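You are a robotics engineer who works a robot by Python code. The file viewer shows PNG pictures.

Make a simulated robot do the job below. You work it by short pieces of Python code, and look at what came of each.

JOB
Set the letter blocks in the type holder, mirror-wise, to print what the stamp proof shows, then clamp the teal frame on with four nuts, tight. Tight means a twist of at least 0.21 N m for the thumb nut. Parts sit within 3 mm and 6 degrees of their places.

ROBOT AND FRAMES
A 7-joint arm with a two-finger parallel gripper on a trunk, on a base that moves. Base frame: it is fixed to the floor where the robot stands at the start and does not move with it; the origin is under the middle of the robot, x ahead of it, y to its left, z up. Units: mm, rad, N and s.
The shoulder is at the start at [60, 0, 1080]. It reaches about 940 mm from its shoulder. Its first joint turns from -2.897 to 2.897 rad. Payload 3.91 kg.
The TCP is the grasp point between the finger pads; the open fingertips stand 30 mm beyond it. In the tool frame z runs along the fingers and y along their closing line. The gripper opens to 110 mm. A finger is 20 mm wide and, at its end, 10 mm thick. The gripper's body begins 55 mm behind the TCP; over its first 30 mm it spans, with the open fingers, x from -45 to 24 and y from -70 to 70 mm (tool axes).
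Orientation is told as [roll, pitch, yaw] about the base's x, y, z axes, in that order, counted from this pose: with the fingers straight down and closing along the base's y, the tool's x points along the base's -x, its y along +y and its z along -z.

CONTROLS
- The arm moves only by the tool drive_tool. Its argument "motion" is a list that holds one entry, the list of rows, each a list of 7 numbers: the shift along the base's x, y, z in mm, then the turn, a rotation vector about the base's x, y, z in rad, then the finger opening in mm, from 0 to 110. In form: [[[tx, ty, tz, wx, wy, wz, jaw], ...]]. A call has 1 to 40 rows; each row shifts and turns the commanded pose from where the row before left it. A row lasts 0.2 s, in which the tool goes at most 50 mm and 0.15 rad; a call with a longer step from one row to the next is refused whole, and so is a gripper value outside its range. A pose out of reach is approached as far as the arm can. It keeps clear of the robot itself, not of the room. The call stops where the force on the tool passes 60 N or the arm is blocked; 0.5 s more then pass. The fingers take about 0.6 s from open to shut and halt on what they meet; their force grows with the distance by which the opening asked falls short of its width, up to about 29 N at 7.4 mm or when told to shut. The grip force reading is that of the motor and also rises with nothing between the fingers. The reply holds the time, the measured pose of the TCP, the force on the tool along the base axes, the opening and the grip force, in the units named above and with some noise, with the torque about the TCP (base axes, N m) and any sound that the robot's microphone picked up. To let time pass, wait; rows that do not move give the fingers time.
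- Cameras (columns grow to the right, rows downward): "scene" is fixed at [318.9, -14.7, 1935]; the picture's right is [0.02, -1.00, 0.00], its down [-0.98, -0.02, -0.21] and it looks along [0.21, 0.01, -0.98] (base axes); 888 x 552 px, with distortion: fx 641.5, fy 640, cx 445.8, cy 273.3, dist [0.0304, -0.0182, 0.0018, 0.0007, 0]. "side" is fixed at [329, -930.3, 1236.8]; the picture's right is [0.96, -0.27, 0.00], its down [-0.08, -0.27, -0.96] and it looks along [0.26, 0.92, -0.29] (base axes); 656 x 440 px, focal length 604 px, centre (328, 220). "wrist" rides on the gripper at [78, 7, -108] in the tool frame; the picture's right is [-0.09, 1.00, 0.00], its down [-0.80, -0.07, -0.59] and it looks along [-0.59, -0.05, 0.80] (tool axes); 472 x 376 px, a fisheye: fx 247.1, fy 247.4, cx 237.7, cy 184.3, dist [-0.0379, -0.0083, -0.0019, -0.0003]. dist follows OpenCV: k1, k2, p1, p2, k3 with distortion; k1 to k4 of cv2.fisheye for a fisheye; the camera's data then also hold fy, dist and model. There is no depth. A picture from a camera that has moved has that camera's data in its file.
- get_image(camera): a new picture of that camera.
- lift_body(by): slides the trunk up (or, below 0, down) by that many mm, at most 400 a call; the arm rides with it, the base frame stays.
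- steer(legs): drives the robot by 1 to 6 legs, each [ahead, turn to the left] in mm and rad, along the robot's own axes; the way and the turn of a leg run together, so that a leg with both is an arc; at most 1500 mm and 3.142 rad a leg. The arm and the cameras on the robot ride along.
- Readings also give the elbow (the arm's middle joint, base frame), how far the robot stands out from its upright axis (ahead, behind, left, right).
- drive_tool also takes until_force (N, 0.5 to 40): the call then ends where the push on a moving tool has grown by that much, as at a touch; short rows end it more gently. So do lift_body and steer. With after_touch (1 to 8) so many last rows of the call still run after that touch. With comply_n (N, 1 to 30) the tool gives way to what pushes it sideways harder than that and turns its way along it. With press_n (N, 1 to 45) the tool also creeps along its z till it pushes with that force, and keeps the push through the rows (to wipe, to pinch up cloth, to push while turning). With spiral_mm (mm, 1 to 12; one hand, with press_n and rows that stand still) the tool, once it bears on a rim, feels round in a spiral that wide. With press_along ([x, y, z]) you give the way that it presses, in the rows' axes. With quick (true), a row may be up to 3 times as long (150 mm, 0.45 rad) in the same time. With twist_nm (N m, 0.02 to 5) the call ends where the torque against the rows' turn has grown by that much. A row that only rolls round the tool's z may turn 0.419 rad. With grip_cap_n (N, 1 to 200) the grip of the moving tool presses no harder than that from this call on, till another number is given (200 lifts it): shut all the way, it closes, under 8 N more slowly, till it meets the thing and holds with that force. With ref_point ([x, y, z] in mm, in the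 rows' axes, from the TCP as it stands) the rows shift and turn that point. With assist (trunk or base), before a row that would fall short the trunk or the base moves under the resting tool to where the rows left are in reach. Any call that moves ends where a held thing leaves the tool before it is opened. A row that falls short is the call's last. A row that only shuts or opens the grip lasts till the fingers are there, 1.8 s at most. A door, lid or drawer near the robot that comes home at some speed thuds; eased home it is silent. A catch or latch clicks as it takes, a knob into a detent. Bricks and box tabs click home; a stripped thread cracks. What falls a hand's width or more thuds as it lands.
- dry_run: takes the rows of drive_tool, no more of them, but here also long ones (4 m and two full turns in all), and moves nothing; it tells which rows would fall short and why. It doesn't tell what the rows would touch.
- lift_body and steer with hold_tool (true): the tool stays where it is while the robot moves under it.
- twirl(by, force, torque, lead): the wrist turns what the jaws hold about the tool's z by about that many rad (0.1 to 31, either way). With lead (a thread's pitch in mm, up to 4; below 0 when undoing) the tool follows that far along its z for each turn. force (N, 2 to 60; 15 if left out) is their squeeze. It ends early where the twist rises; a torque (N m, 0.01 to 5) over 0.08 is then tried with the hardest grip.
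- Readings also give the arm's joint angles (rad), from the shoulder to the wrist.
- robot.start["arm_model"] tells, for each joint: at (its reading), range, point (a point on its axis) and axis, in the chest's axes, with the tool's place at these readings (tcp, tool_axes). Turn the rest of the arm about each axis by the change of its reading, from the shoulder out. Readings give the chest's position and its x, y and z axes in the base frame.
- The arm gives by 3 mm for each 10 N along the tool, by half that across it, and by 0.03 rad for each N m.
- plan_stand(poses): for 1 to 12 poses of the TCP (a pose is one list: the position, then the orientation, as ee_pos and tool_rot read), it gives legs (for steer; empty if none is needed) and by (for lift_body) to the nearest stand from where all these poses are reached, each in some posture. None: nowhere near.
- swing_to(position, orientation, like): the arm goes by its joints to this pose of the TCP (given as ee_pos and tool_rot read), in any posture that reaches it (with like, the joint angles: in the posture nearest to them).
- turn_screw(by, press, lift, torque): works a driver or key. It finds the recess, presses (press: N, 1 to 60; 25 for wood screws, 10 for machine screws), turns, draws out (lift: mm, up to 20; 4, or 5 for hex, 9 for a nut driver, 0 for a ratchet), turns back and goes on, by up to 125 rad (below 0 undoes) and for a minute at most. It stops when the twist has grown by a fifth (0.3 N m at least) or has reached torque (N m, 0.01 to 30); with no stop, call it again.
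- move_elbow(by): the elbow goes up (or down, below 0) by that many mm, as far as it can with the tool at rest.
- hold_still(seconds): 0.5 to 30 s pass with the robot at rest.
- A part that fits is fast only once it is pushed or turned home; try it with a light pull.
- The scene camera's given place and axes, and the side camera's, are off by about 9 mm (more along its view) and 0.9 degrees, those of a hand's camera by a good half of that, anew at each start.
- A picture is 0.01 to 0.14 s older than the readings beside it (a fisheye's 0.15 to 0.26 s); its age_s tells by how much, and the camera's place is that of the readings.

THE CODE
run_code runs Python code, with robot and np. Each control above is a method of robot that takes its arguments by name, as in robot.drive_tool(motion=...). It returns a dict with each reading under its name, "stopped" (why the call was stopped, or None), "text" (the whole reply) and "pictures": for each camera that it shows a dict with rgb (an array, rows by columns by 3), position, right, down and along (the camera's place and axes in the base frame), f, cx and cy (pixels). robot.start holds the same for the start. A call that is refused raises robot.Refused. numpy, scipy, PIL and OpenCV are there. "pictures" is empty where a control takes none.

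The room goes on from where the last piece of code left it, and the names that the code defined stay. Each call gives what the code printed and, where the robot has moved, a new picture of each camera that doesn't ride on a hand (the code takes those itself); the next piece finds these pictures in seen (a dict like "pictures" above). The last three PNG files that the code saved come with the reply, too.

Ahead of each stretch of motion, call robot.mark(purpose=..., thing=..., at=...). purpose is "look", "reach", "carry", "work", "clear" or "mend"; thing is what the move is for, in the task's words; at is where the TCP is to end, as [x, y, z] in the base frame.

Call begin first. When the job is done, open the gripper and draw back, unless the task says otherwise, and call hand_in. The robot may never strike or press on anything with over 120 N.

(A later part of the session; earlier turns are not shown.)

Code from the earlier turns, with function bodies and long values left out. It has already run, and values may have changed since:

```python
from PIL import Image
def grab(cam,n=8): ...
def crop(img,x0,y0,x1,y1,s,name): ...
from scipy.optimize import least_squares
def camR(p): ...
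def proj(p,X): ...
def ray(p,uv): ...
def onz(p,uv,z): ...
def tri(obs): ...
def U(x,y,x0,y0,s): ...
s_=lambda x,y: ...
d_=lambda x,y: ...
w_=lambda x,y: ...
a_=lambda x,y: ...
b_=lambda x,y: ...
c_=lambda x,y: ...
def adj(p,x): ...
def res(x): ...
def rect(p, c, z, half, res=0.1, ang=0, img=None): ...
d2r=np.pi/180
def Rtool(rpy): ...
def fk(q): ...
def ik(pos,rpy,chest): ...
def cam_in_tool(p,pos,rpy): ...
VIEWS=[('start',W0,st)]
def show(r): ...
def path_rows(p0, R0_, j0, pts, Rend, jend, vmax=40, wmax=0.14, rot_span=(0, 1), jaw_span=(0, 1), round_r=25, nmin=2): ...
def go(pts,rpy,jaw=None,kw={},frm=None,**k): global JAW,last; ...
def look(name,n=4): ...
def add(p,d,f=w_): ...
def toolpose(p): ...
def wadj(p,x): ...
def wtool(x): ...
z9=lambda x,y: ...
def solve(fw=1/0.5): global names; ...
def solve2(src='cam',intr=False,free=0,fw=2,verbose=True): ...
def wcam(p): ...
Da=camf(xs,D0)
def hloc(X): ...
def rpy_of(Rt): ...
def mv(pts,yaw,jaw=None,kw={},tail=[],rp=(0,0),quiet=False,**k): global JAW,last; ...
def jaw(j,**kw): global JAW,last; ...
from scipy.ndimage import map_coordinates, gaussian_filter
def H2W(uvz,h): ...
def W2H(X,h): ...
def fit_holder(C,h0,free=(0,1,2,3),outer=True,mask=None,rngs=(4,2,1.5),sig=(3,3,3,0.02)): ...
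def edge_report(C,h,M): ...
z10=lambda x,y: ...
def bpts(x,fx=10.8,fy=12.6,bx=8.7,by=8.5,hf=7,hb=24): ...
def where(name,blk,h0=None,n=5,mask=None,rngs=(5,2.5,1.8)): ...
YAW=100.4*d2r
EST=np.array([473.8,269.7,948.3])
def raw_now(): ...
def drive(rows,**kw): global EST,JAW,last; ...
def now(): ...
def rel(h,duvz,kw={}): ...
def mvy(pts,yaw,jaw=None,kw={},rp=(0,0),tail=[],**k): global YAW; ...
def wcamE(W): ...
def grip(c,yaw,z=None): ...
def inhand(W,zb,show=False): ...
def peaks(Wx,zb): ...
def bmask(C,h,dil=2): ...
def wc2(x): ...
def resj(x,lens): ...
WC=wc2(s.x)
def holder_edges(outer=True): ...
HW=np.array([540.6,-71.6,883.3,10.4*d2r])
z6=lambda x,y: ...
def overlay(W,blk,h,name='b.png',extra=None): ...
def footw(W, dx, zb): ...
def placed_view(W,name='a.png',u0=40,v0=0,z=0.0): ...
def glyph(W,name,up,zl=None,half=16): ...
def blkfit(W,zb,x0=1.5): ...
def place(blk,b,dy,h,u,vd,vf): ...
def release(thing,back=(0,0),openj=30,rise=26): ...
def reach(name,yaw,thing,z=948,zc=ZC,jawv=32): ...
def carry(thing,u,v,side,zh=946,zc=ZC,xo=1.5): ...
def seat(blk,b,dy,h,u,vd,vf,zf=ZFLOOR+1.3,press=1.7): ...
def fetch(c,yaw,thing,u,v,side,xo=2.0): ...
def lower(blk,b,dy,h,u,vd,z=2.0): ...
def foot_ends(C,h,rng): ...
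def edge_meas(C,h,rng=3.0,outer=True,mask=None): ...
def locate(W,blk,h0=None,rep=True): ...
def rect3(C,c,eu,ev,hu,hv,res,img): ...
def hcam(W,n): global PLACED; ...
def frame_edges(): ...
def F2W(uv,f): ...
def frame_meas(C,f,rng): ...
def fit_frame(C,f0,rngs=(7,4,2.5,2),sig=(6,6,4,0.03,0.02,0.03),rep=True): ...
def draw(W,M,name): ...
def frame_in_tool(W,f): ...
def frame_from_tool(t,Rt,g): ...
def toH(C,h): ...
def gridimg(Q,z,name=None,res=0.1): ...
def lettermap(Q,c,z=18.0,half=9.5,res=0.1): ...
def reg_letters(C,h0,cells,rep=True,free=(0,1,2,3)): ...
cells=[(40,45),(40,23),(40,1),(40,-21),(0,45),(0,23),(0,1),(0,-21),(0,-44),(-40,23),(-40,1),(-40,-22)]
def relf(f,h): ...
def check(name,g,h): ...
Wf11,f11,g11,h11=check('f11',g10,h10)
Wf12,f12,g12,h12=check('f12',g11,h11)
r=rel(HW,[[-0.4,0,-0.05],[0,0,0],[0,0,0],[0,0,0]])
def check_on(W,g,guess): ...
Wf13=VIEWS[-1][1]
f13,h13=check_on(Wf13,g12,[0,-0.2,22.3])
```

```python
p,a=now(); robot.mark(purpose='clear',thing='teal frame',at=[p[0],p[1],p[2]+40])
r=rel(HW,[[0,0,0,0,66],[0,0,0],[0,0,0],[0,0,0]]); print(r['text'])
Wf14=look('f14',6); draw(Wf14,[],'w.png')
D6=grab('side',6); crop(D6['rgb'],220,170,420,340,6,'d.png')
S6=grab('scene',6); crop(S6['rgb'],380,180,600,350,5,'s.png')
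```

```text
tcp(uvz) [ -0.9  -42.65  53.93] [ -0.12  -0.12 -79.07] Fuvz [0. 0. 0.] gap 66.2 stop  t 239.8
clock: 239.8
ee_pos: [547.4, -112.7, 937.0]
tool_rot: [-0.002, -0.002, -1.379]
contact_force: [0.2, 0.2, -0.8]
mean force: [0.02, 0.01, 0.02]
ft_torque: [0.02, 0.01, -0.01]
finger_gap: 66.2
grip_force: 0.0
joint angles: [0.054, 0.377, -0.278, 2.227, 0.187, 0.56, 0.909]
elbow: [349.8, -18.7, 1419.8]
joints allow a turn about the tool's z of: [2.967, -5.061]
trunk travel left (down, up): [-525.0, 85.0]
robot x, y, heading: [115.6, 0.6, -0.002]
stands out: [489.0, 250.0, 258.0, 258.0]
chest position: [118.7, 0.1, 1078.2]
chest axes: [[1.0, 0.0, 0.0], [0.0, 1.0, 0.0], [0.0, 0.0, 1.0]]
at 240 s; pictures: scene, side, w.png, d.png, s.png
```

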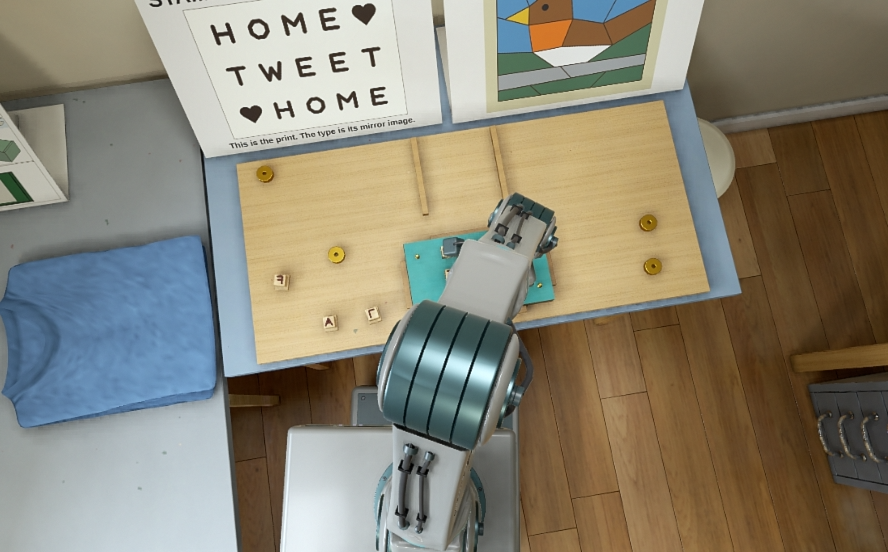

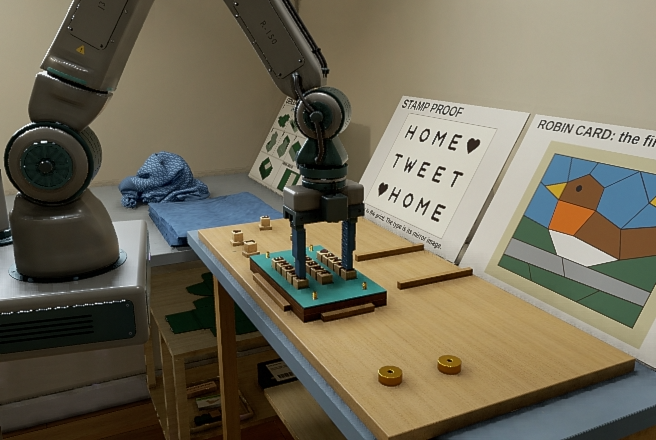

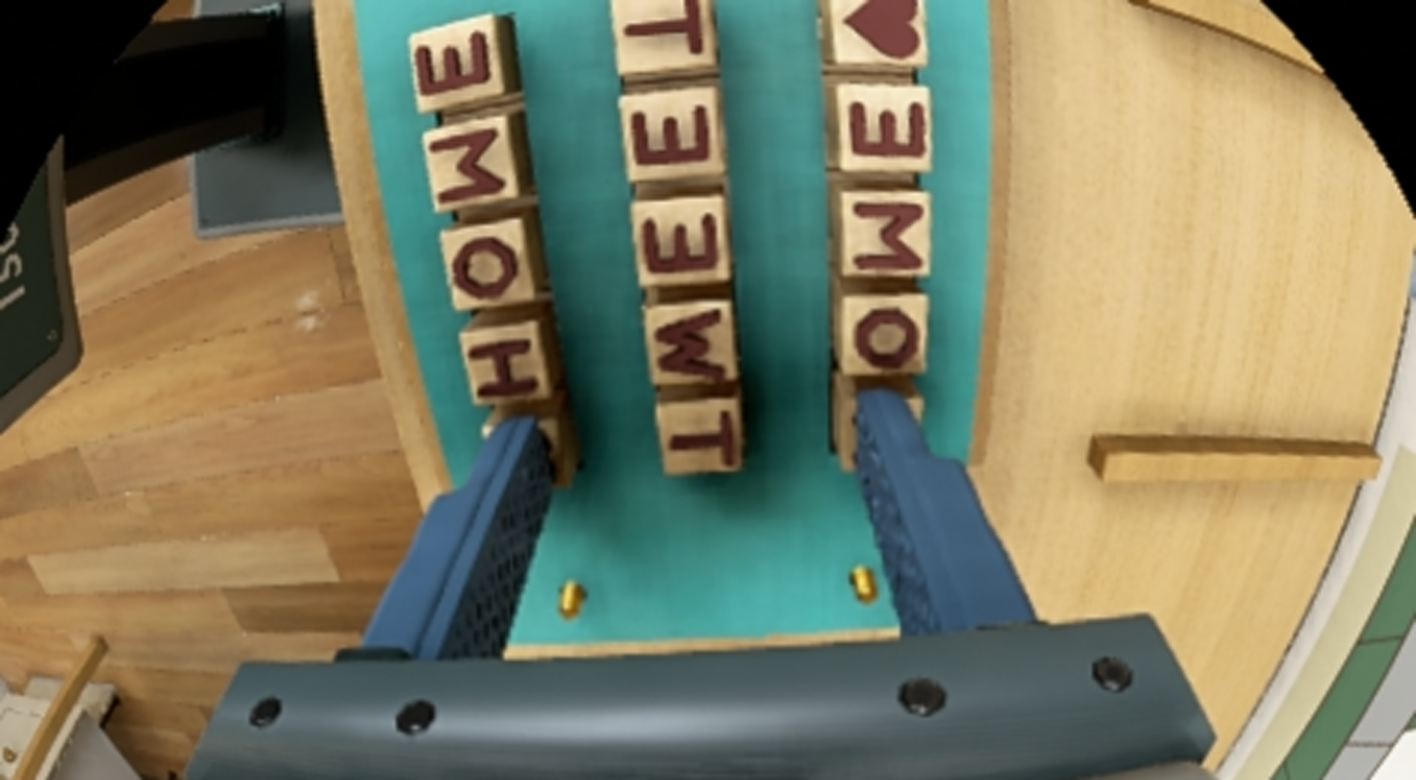

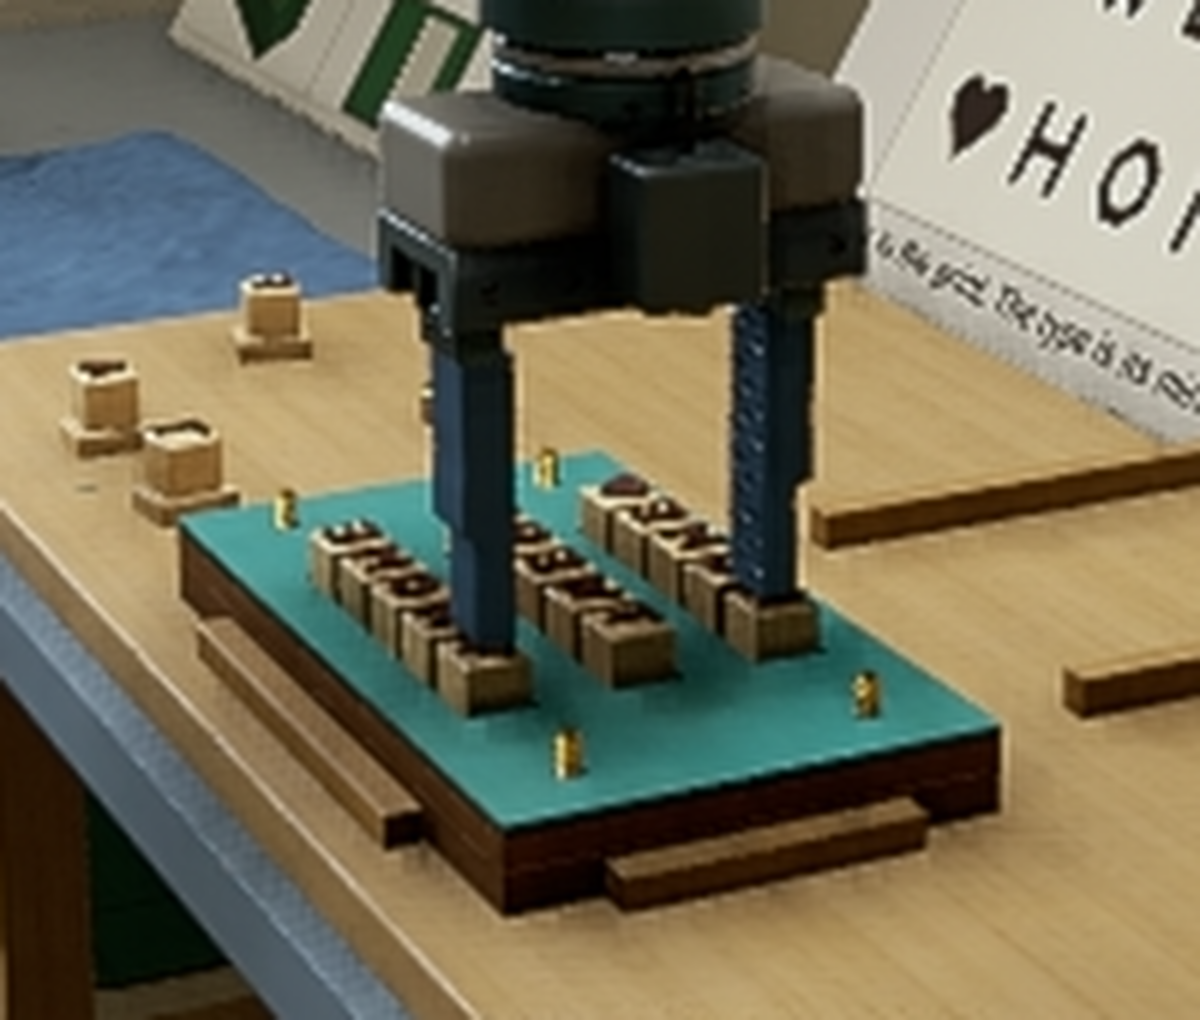

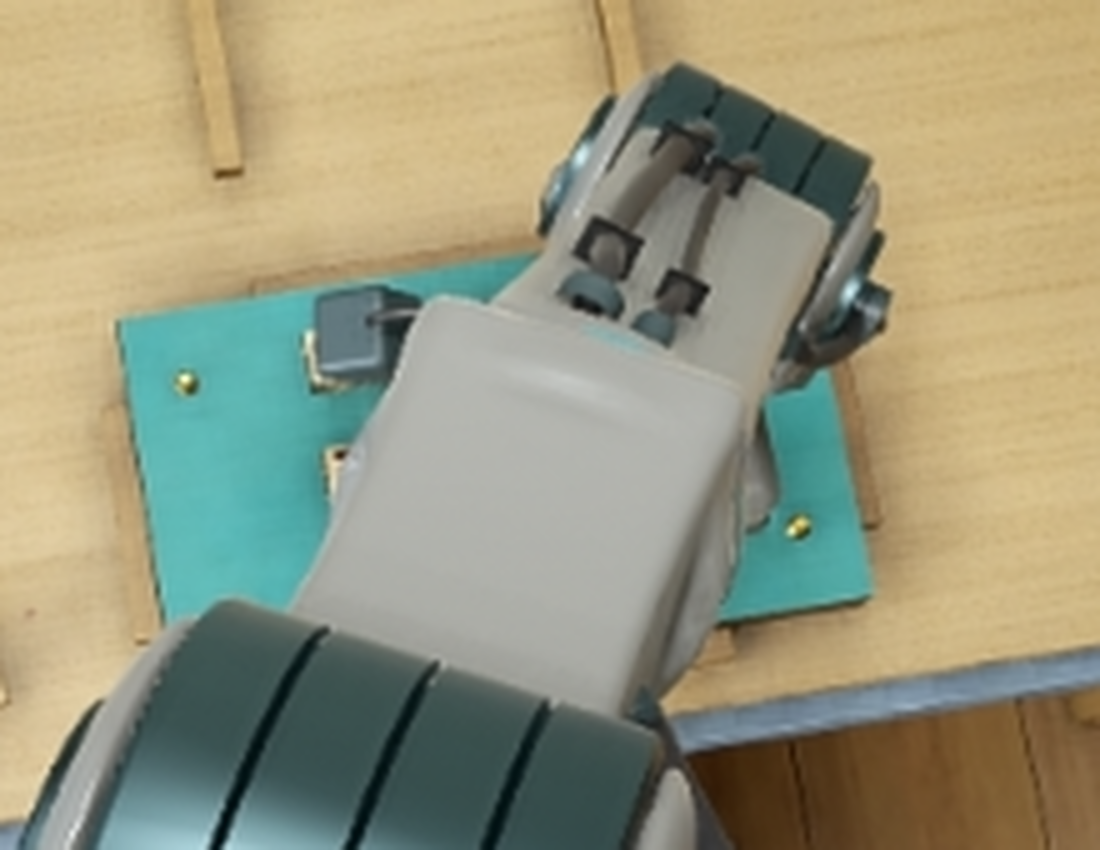

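```python
f14,M=fit_frame(wcam(Wf14),np.r_[h13[:3]+[0,0,3],0,0,h13[3]])
AX=np.array([-1.0,-0.3])
def tcp_over(xy,yaw,ax=None):
    ax=AX if ax is None else ax
    return np.array(xy[:2])-(Rtool([0,0,yaw])@np.r_[ax,0])[:2]
p,a=now(); yw=-79.5*d2r; q=tcp_over((557.5,-366),yw)
robot.mark(purpose='reach',thing='thumb nut',at=[q[0],q[1],901])
r=mvy([p+[0,0,16],np.array([p[0]+3,p[1]-60,957]),np.array([q[0],q[1]+30,945]),np.array([q[0],q[1],920])],yw,jaw=42,tail=[[0,0,0,0,0,0,42]]*2)
Wn=look('n4',6); crop(Wn['rgb'],110,0,370,230,5,'w.png')
D6=grab('side',6); crop(D6['rgb'],340,310,490,410,8,'d.png')
```

```text
frame [538.37 -74.4  889.75] [ 0.24  0.31 10.45] 285 {0: (6, -0.73), 1: (51, -0.26), 3: (1, -1.06), 4: (32, -0.5), 5: (36, 0.41), 8: (32, 0.12), 9: (5, -0.75), 10: (4, -0.08), 12: (55, 0.0), 13: (63, -0.03)}
at [ 557.31 -364.77  919.63] [ -0.25  -0.07 -79.49] err [-0.3   0.19 -0.37] F [-0.4, 0.3, 0.7] gap 41.5 stop None t 242.1 q [0.552, 0.675, -0.291, 1.747, 0.258, 0.759, 0.419]
at 242 s; pictures: scene, side, w.png, d.png
```

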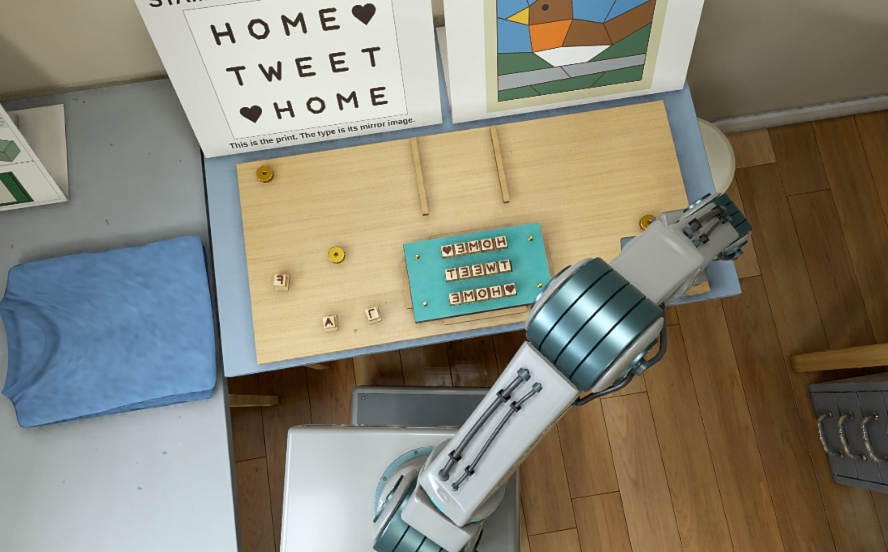

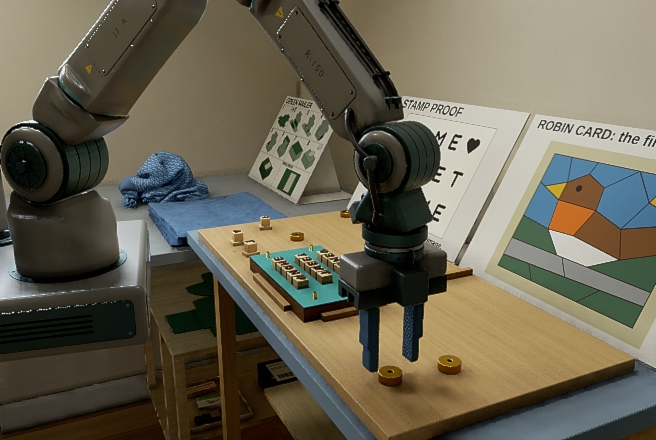

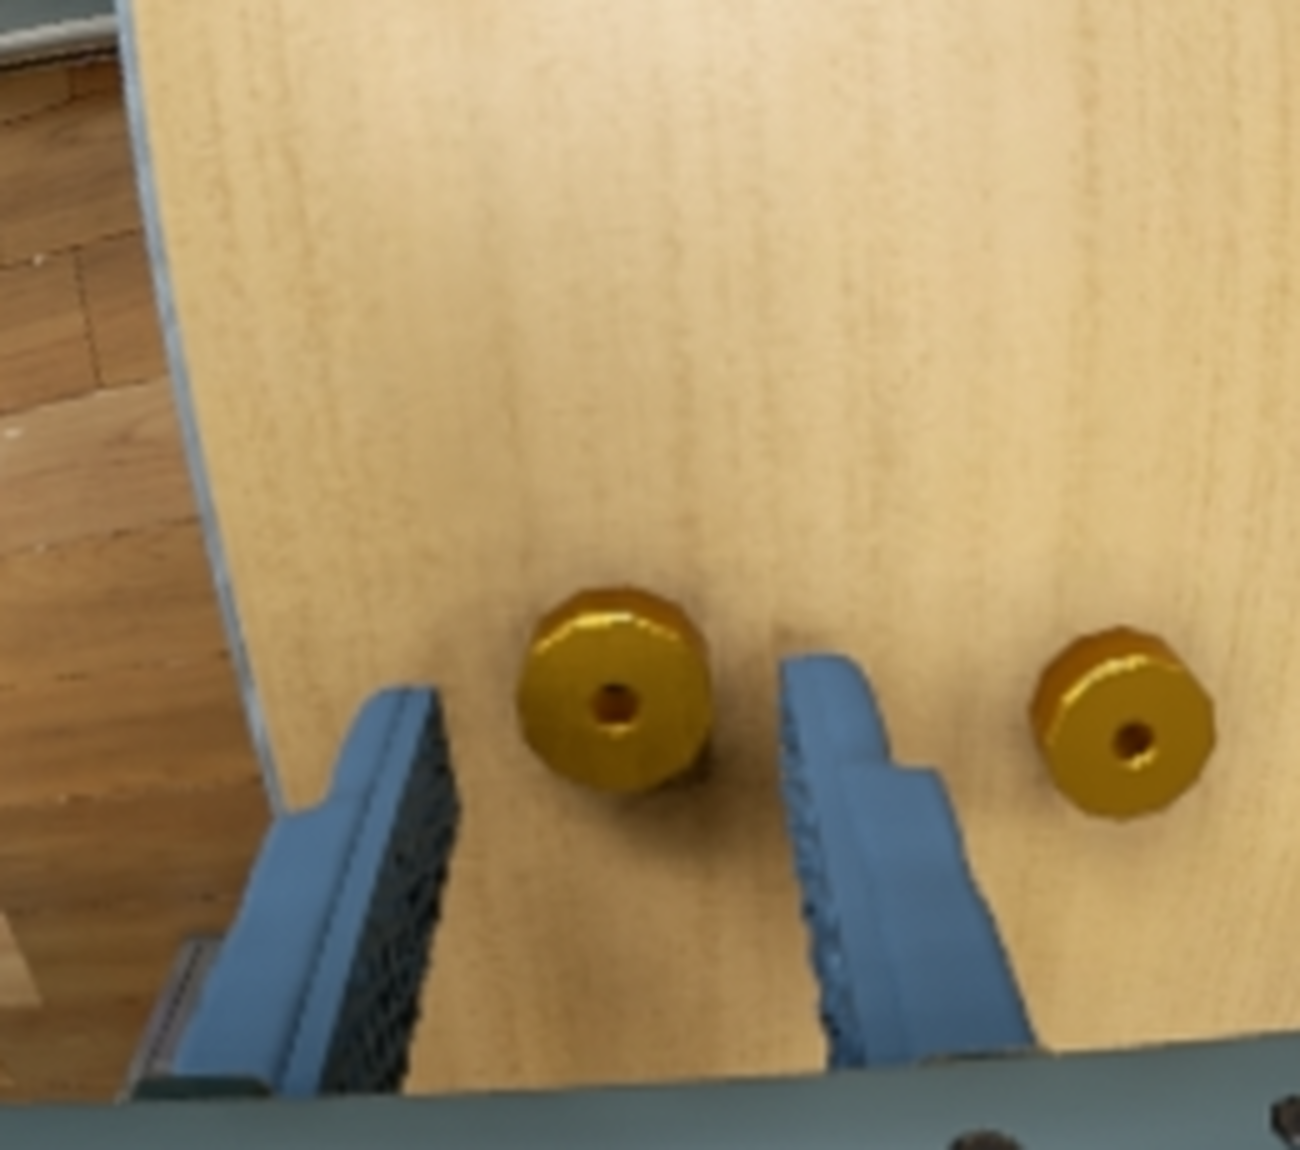

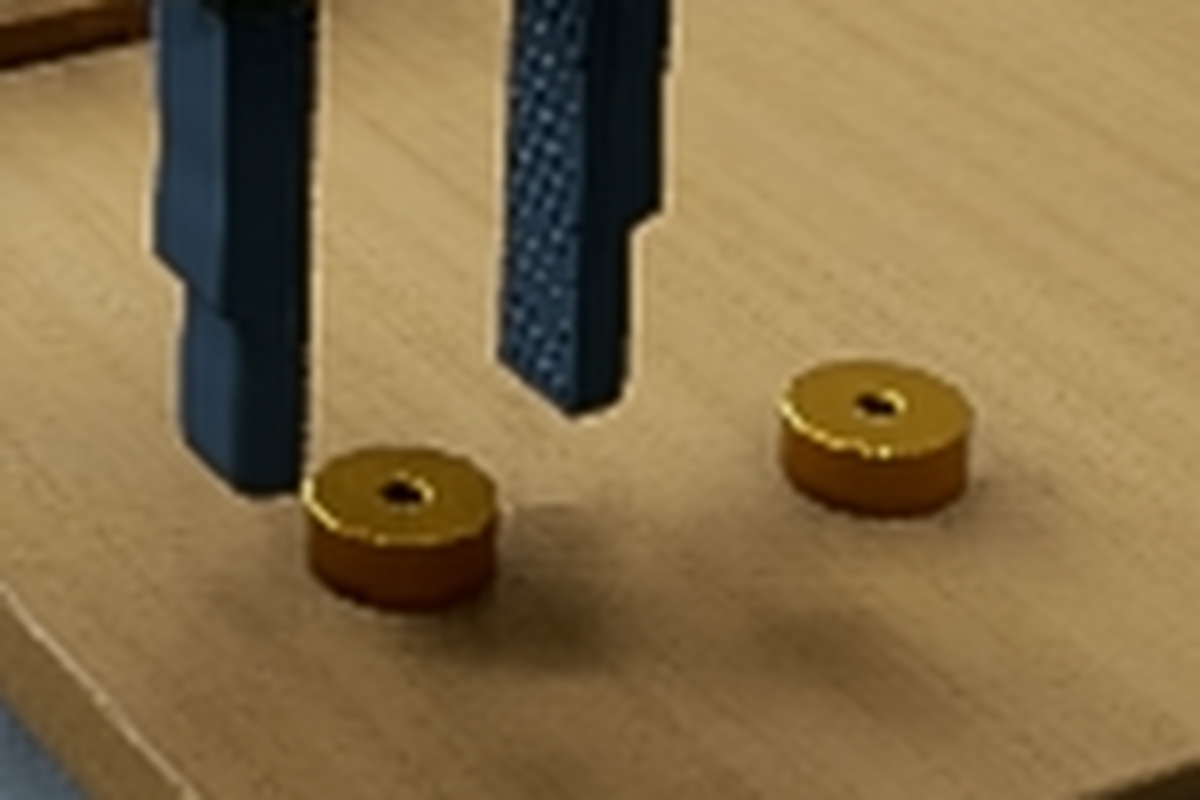

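```python
from scipy.spatial import ConvexHull
def nutness(img):
    return 1-img[...,2]/(img[...,0]+8)
def nut_outline(C,c,zt,zb,R=14,rng=4):
    img=C['f32'] if C.get('f32') is not None else C['rgb'].astype(np.float32)
    th=np.linspace(0,2*np.pi,96,endpoint=False)
    P=np.r_[np.c_[c[0]+R*np.cos(th),c[1]+R*np.sin(th),th*0+zt],np.c_[c[0]+R*np.cos(th),c[1]+R*np.sin(th),th*0+zb]]
    uv=proj(C,P); hv=uv[ConvexHull(uv).vertices]; hv=np.r_[hv,hv[:1]]; s=np.r_[0,np.cumsum(np.linalg.norm(np.diff(hv,axis=0),axis=1))]
    ss=np.arange(0,s[-1],1.0); q=np.c_[np.interp(ss,s,hv[:,0]),np.interp(ss,s,hv[:,1])]; tg=np.roll(q,-2,0)-np.roll(q,2,0); N=np.c_[tg[:,1],-tg[:,0]]; N/=np.linalg.norm(N,axis=1,keepdims=True); N*=np.sign(((q-q.mean(0))*N).sum(1))[:,None]
    t=np.arange(-rng-1,rng+1.01,0.1); out=[]; B=img[...,2]; nn=nutness(img)
    for a,n in zip(q,N):
        xs,ys=a[0]+t*n[0],a[1]+t*n[1]; pr=map_coordinates(B,[ys,xs],order=1); r_=map_coordinates(img[...,0],[ys,xs],order=1)
        if (pr>r_*1.05).any(): continue
        d=pr[10:]-pr[:-10]; tt=t[5:-5]; k=np.argmax(d)
        if k<3 or k>len(d)-4 or d[k]<8: continue
        w=np.clip(d-0.5*d[k],0,None)*(abs(tt-tt[k])<1.5); out.append(a+n*(w@tt/w.sum()))
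    return np.array(out)
def polydist(q,uv):
    h=ConvexHull(uv); return (q@h.equations[:,:2].T+h.equations[:,2]).max(1)
def nut_pts(x,y,zt,R,ph,H,n=12):
    th=ph+np.pi/n+np.arange(n)*2*np.pi/n
    return np.r_[np.c_[x+R*np.cos(th),y+R*np.sin(th),th*0+zt],np.c_[x+R*np.cos(th),y+R*np.sin(th),th*0+zt-H]]
def fit_nut(C,c0,zt,R=14,H=11,n=12,free=(0,1,3,4),rep=True):
    x=np.array([c0[0],c0[1],zt,R,0,H],float); fr=list(free)
    for rng in(7,4,2.5):
        q=nut_outline(C,x[:2],x[2],x[2]-x[5],x[3]*0.98,rng); best=None
        for ph in np.arange(3)*2*np.pi/n/3:
            x0=x.copy(); x0[4]=ph
            def f(v):
                y=x0.copy(); y[fr]=v; return polydist(q,proj(C,nut_pts(*y,n=n)))/0.2
            s=least_squares(f,x0[fr],loss='soft_l1',x_scale=np.array([1,1,1,1,.1,1])[fr])
            if best is None or s.cost<best[0].cost: y=x0.copy(); y[fr]=s.x; best=(s,y)
        x=best[1]
    x[4]%=2*np.pi/n
    if rep: print('  nut',x[:3].round(2),'R',round(x[3],2),'flat dir',round(x[4]/d2r,1),'H',round(x[5],2),'n',len(q),'cost',round(best[0].cost,1))
    return x,q
Cn=wcam(Wn)
for n in(10,12,14,16): fit_nut(Cn,(557.5,-366),876,n=n); fit_nut(Cn,(633,-361),876,n=n)
a=rect(Cn,(557.5,-366),876,22,0.05,ang=10.5*d2r); b=rect(Cn,(633,-361),876,22,0.05,ang=10.5*d2r); Image.fromarray(np.hstack([a,b])).save('a.png')
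D6a=dict(Da); D6a['rgb']=D6['rgb']; D6a['f32']=D6['f32']
fit_nut(D6a,(559,-365),876,free=(0,1,3,4,5)); fit_nut(D6a,(635,-360),876,free=(0,1,3,4,5));
```

```text
nut [ 556.59 -366.4   876.  ] R 13.98 flat dir 12.2 H 11.0 n 114 cost 151.8
  nut [ 631.7  -361.52  876.  ] R 13.81 flat dir 23.0 H 11.0 n 119 cost 68.7
  nut [ 556.55 -366.32  876.  ] R 13.81 flat dir 12.3 H 11.0 n 112 cost 88.3
  nut [ 631.7  -361.52  876.  ] R 13.69 flat dir 26.1 H 11.0 n 118 cost 15.3
  nut [ 556.52 -366.35  876.  ] R 13.73 flat dir 14.0 H 11.0 n 114 cost 116.3
  nut [ 631.66 -361.54  876.  ] R 13.61 flat dir 6.7 H 11.0 n 117 cost 39.0
  nut [ 556.52 -366.34  876.  ] R 13.68 flat dir 12.2 H 11.0 n 112 cost 110.8
  nut [ 631.68 -361.53  876.  ] R 13.56 flat dir 7.4 H 11.0 n 117 cost 38.9
  nut [ 559.83 -365.66  876.  ] R 13.51 flat dir 12.4 H 11.38 n 70 cost 47.7
  nut [ 635.31 -360.78  876.  ] R 13.5 flat dir 21.7 H 11.22 n 73 cost 33.5
at 242 s; pictures: a.png
```

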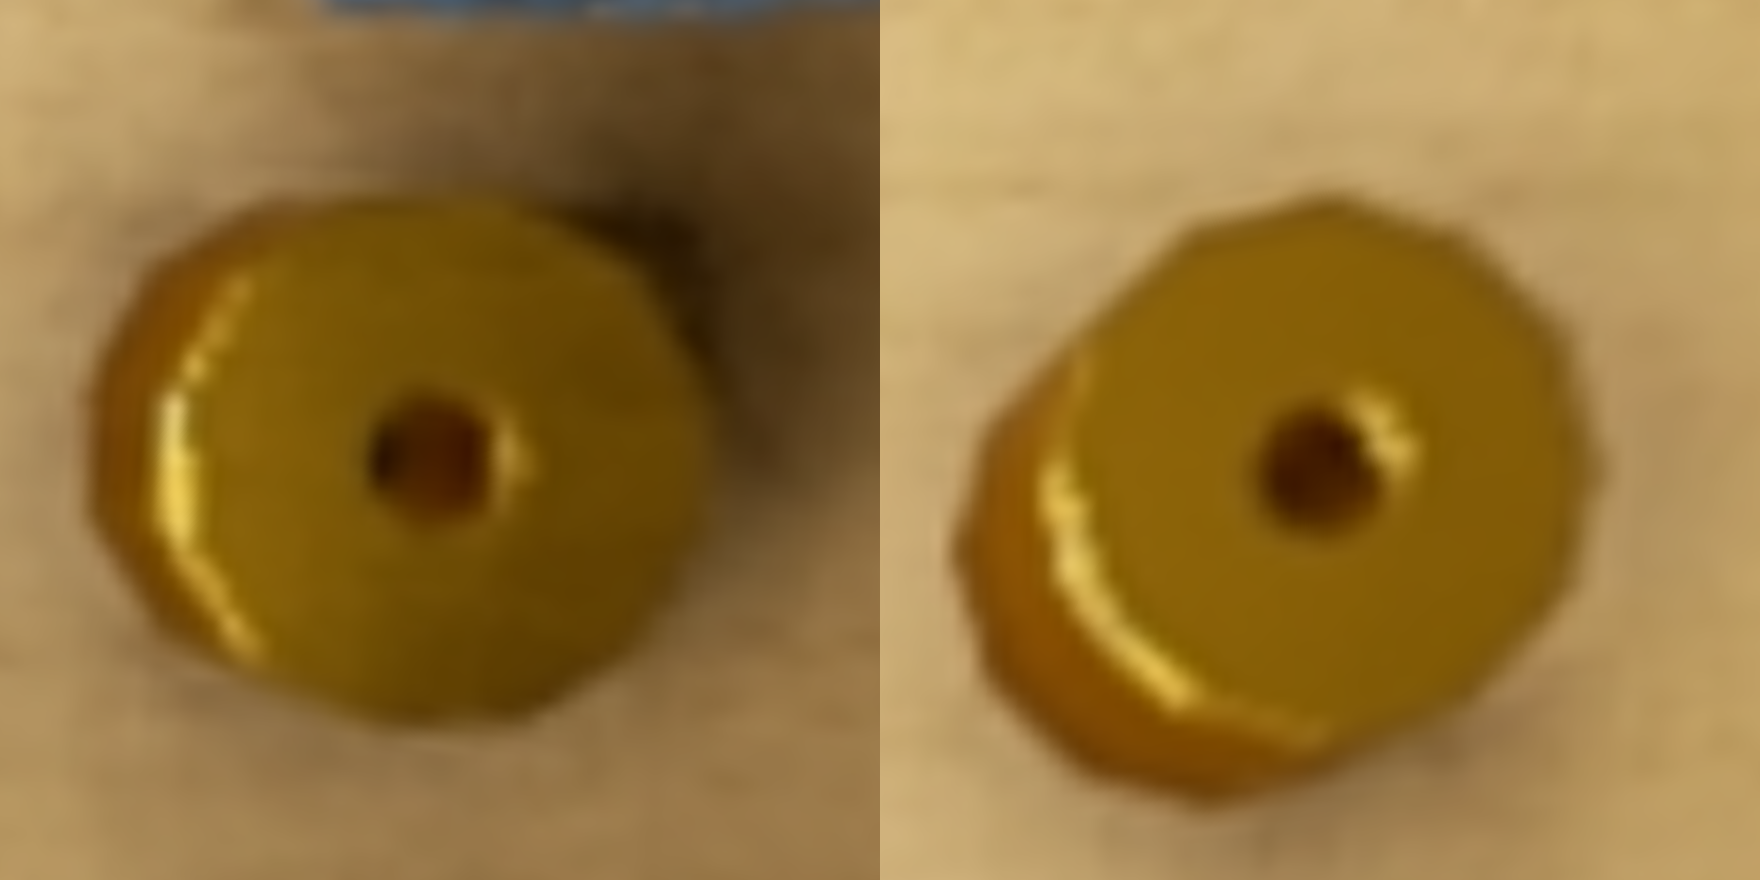

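```python
def nut_in_tool(W,x):
    t,Rt=toolpose(W); return Rt.T@(x[:3]-t)
x4,_=fit_nut(Cn,(556.5,-366.3),876.5,H=11.3); x3,_=fit_nut(Cn,(631.7,-361.5),876.5,H=11.3)
t,Rt=toolpose(Wn); print(t,EST)
yw=x4[4]-np.pi/2; q=tcp_over(x4,yw); d=q-t[:2]; print(d,yw/d2r)
p,a=now(); tg=np.r_[p[:2]+d,901.7]
r=mvy([np.r_[tg[:2],911],tg],yw,jaw=36,tail=[[0,0,0,0,0,0,36]]*2,vmax=10)
Wn2=look('n4b',6); xx,_=fit_nut(wcam(Wn2),x4,876.5,H=11.3); print(nut_in_tool(Wn2,xx)); crop(Wn2['rgb'],150,70,330,230,6,'w.png')
D6=grab('side',6); crop(D6['rgb'],340,320,490,420,8,'d.png')
```

```text
nut [ 556.54 -366.14  876.5 ] R 13.73 flat dir 12.7 H 11.3 n 112 cost 86.6
  nut [ 631.51 -361.34  876.5 ] R 13.6 flat dir 26.3 H 11.3 n 118 cost 18.1
[ 557.21713133 -364.64686186  919.41975734] [ 557.31065331 -364.76775268  919.62993933]
[-0.60213285 -0.45034031] -77.32624815523917
at [ 556.78 -365.37  901.6 ] [ -0.26  -0.12 -77.21] err [ 0.07 -0.15 -0.1 ] F [0.2, 0.3, 0.2] gap 35.7 stop None t 243.0 q [0.567, 0.707, -0.271, 1.747, 0.258, 0.724, 0.375]
  nut [ 556.43 -365.72  876.5 ] R 13.6 flat dir 14.8 H 11.3 n 75 cost 120.1
[ 0.54491067 -0.24893153 25.1831134 ]
at 243 s; pictures: scene, side, w.png, d.png
```

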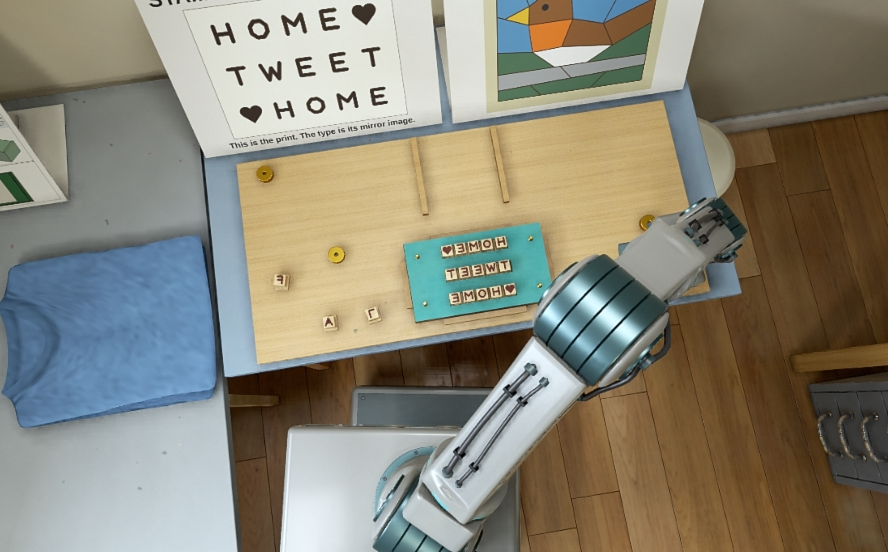

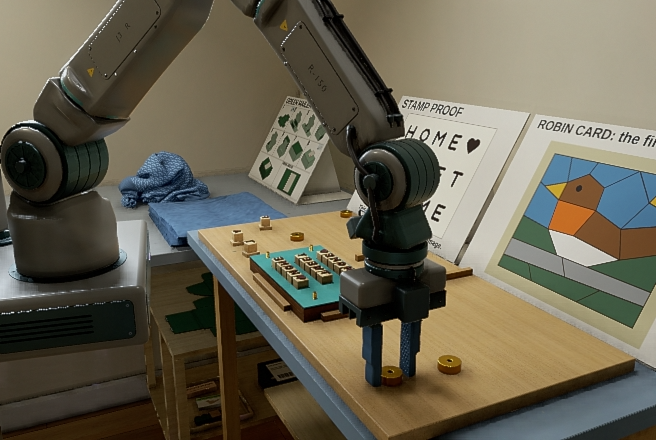

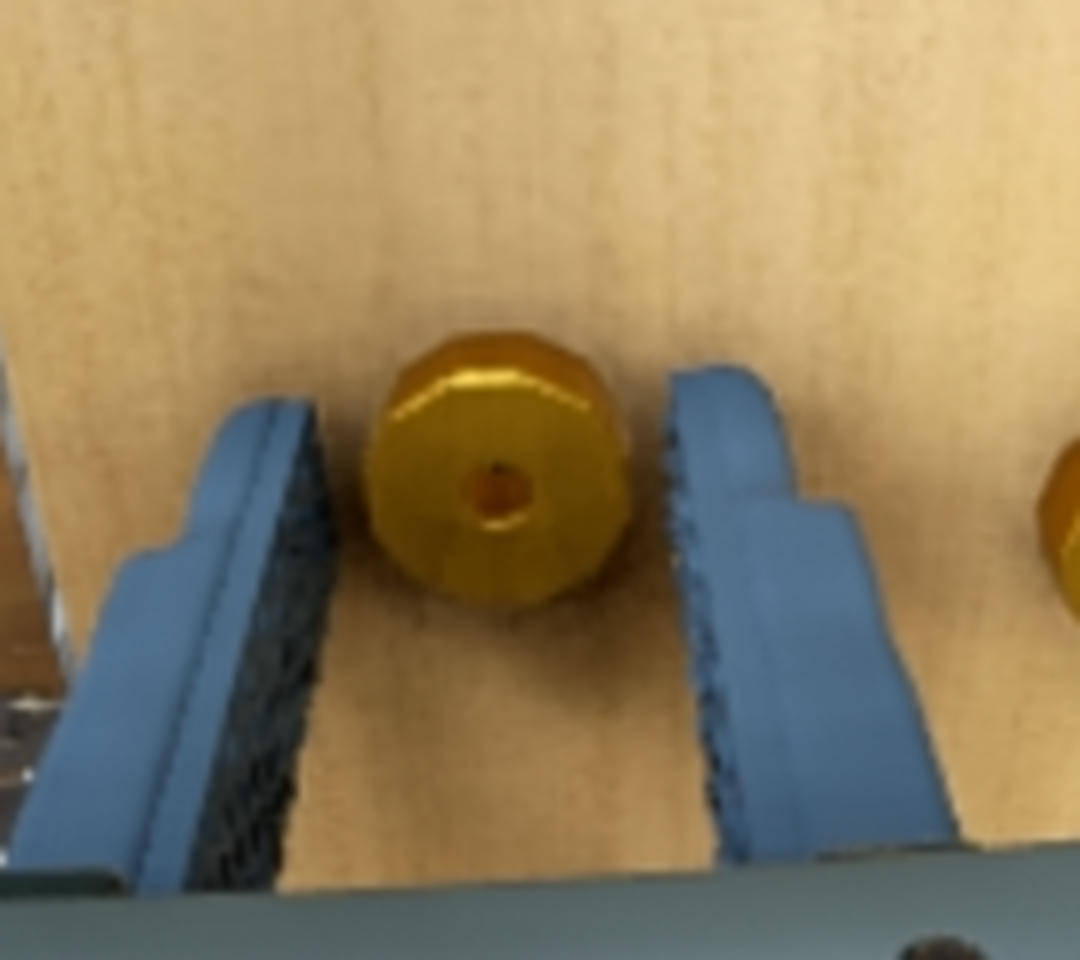

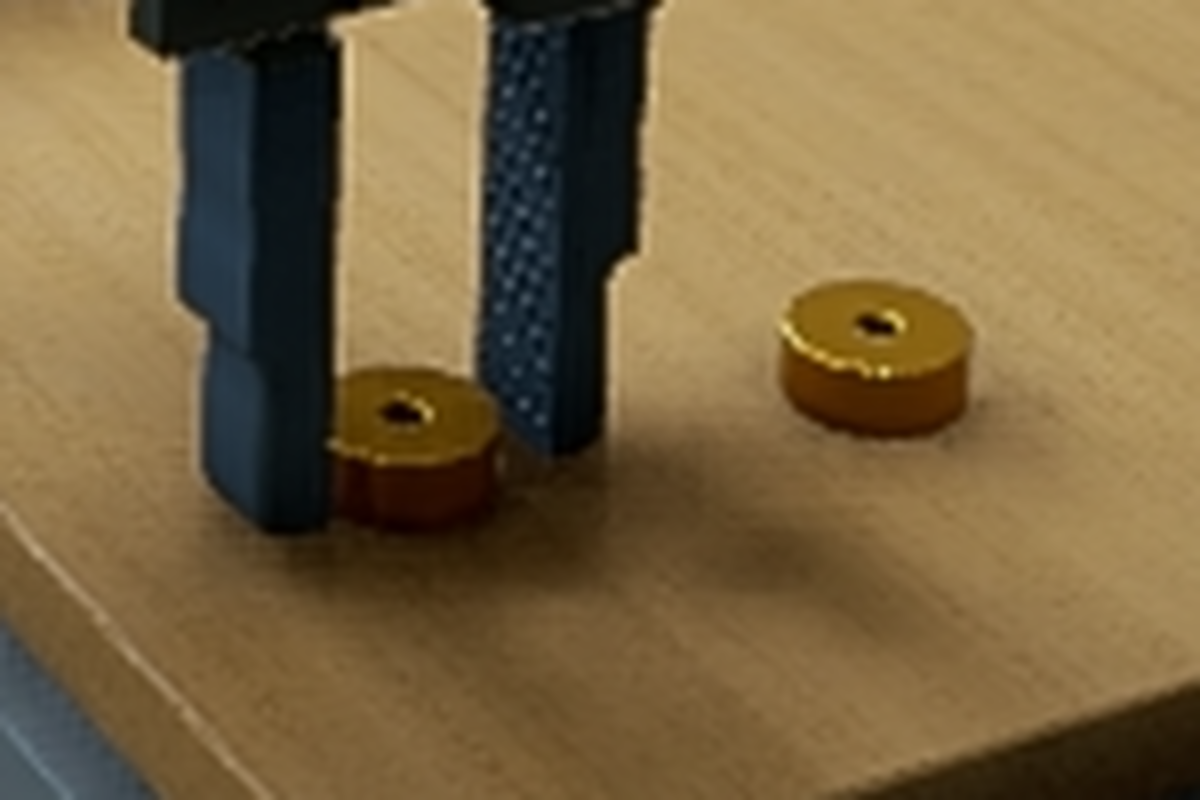

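```python
for px in[(201.2,136.2),(205.4,157.0),(261.2,132.0)]:
    print(px,np.round(onz(WC,px,34.5),2))
r=rel(HW,[[0,0,0,0,0],[0,0,0]]); 
Wg=look('n4g',6); crop(Wg['rgb'],150,70,330,230,6,'w.png')
xg,qg=fit_nut(wcam(Wg),xx,876.5,H=11.3); ng=nut_in_tool(Wg,xg); print(ng, r['grip_force'])
```

```text
(201.2, 136.2) [[  8.46 -19.81  34.5 ]]
(205.4, 157.0) [[ -7.2  -19.37  34.5 ]]
(261.2, 132.0) [[ 8.39 18.33 34.5 ]]
  tcp(uvz) [ -37.16 -292.02   18.19] [  0.2   -0.13 -77.24] Fuvz [-0.   0.1 -0. ] gap 26.5 stop  t 244.0
  nut [ 555.8  -366.18  876.5 ] R 13.87 flat dir 11.0 H 11.3 n 71 cost 109.9
[ 0.55136925 -0.50684498 24.95984732] 28.9
at 244 s; pictures: scene, side, w.png
```

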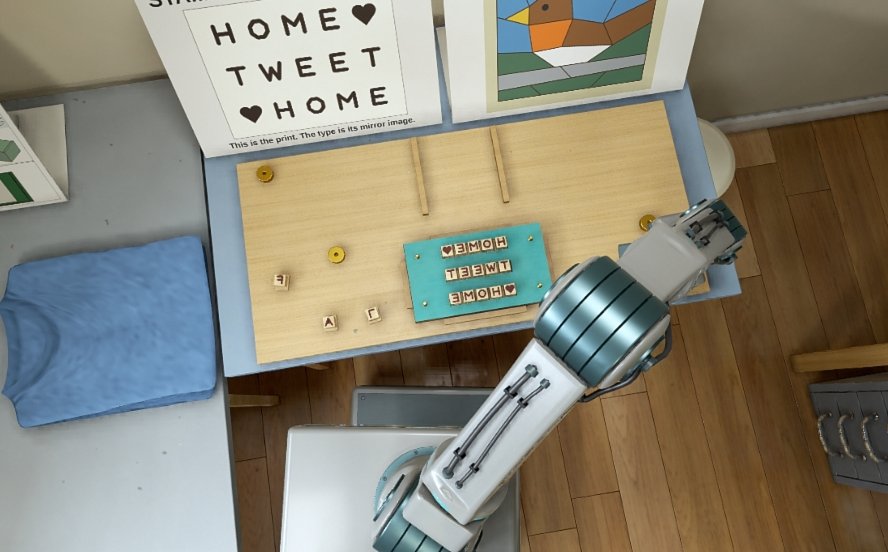

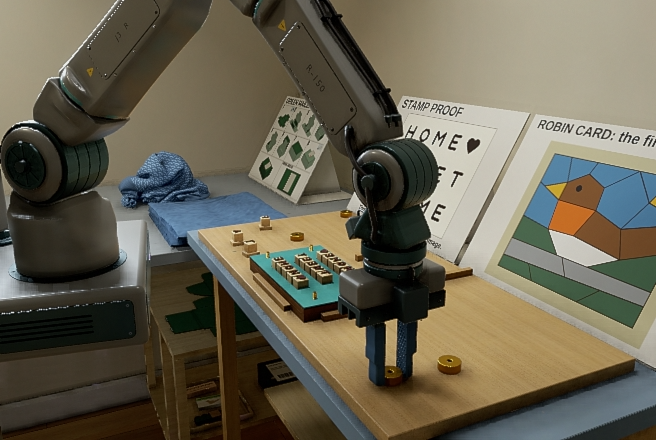

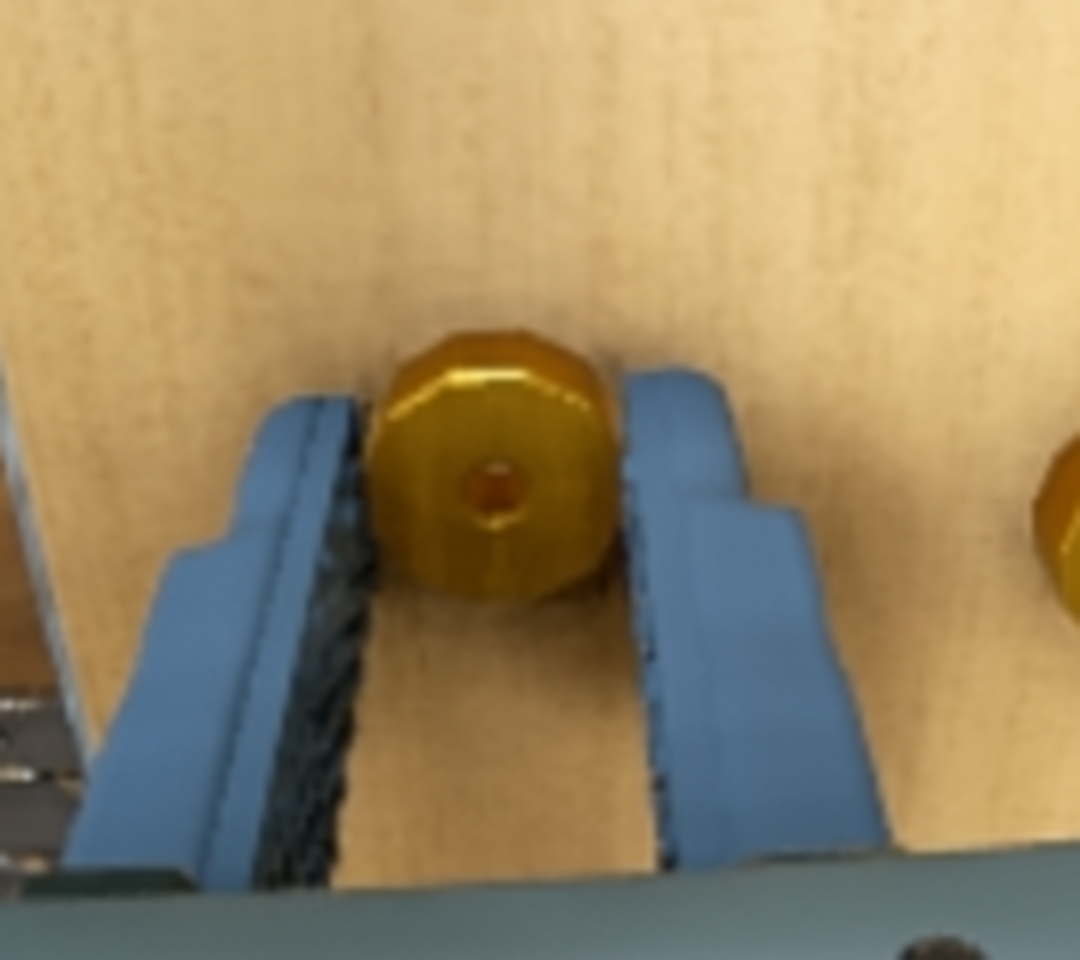

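```python
STUD=dict(NR=(-40,-95.2),FR=(40,-95.2),NL=(-40,95.2),FL=(40,95.2))
hA=np.array([539.3,-73.0,883.5,10.5*d2r])
s=H2W([STUD['NR']+(14,)],hA)[0]; yw=YAW; q=tcp_over(s,yw,ng[:2]); p,a=now()
robot.mark(purpose='carry',thing='thumb nut',at=[q[0],q[1],933])
r=mvy([p+[0,0,22],np.array([q[0]+10,q[1]-55,950]),np.array([q[0],q[1]-6,946]),np.array([q[0],q[1],939])],yw,jaw=0,tail=[[0,0,0,0,0,0,0]]*3,vmax=36)
print(r['mean force'])
Ws=look('NR0',8); crop(Ws['rgb'],60,0,420,230,4,'w.png')
D6=grab('side',6); crop(D6['rgb'],265,245,385,330,10,'d.png')
```

```text
at [ 519.07 -174.34  938.7 ] [  0.19  -0.14 -77.14] err [ 1.13 -0.02 -0.3 ] F [0.0, 0.7, -0.8] gap 26.5 stop None t 246.3 q [0.208, 0.368, -0.298, 2.239, 0.204, 0.553, 0.684]
[-0.09, 0.4, -0.5]
at 246 s; pictures: scene, side, w.png, d.png
```

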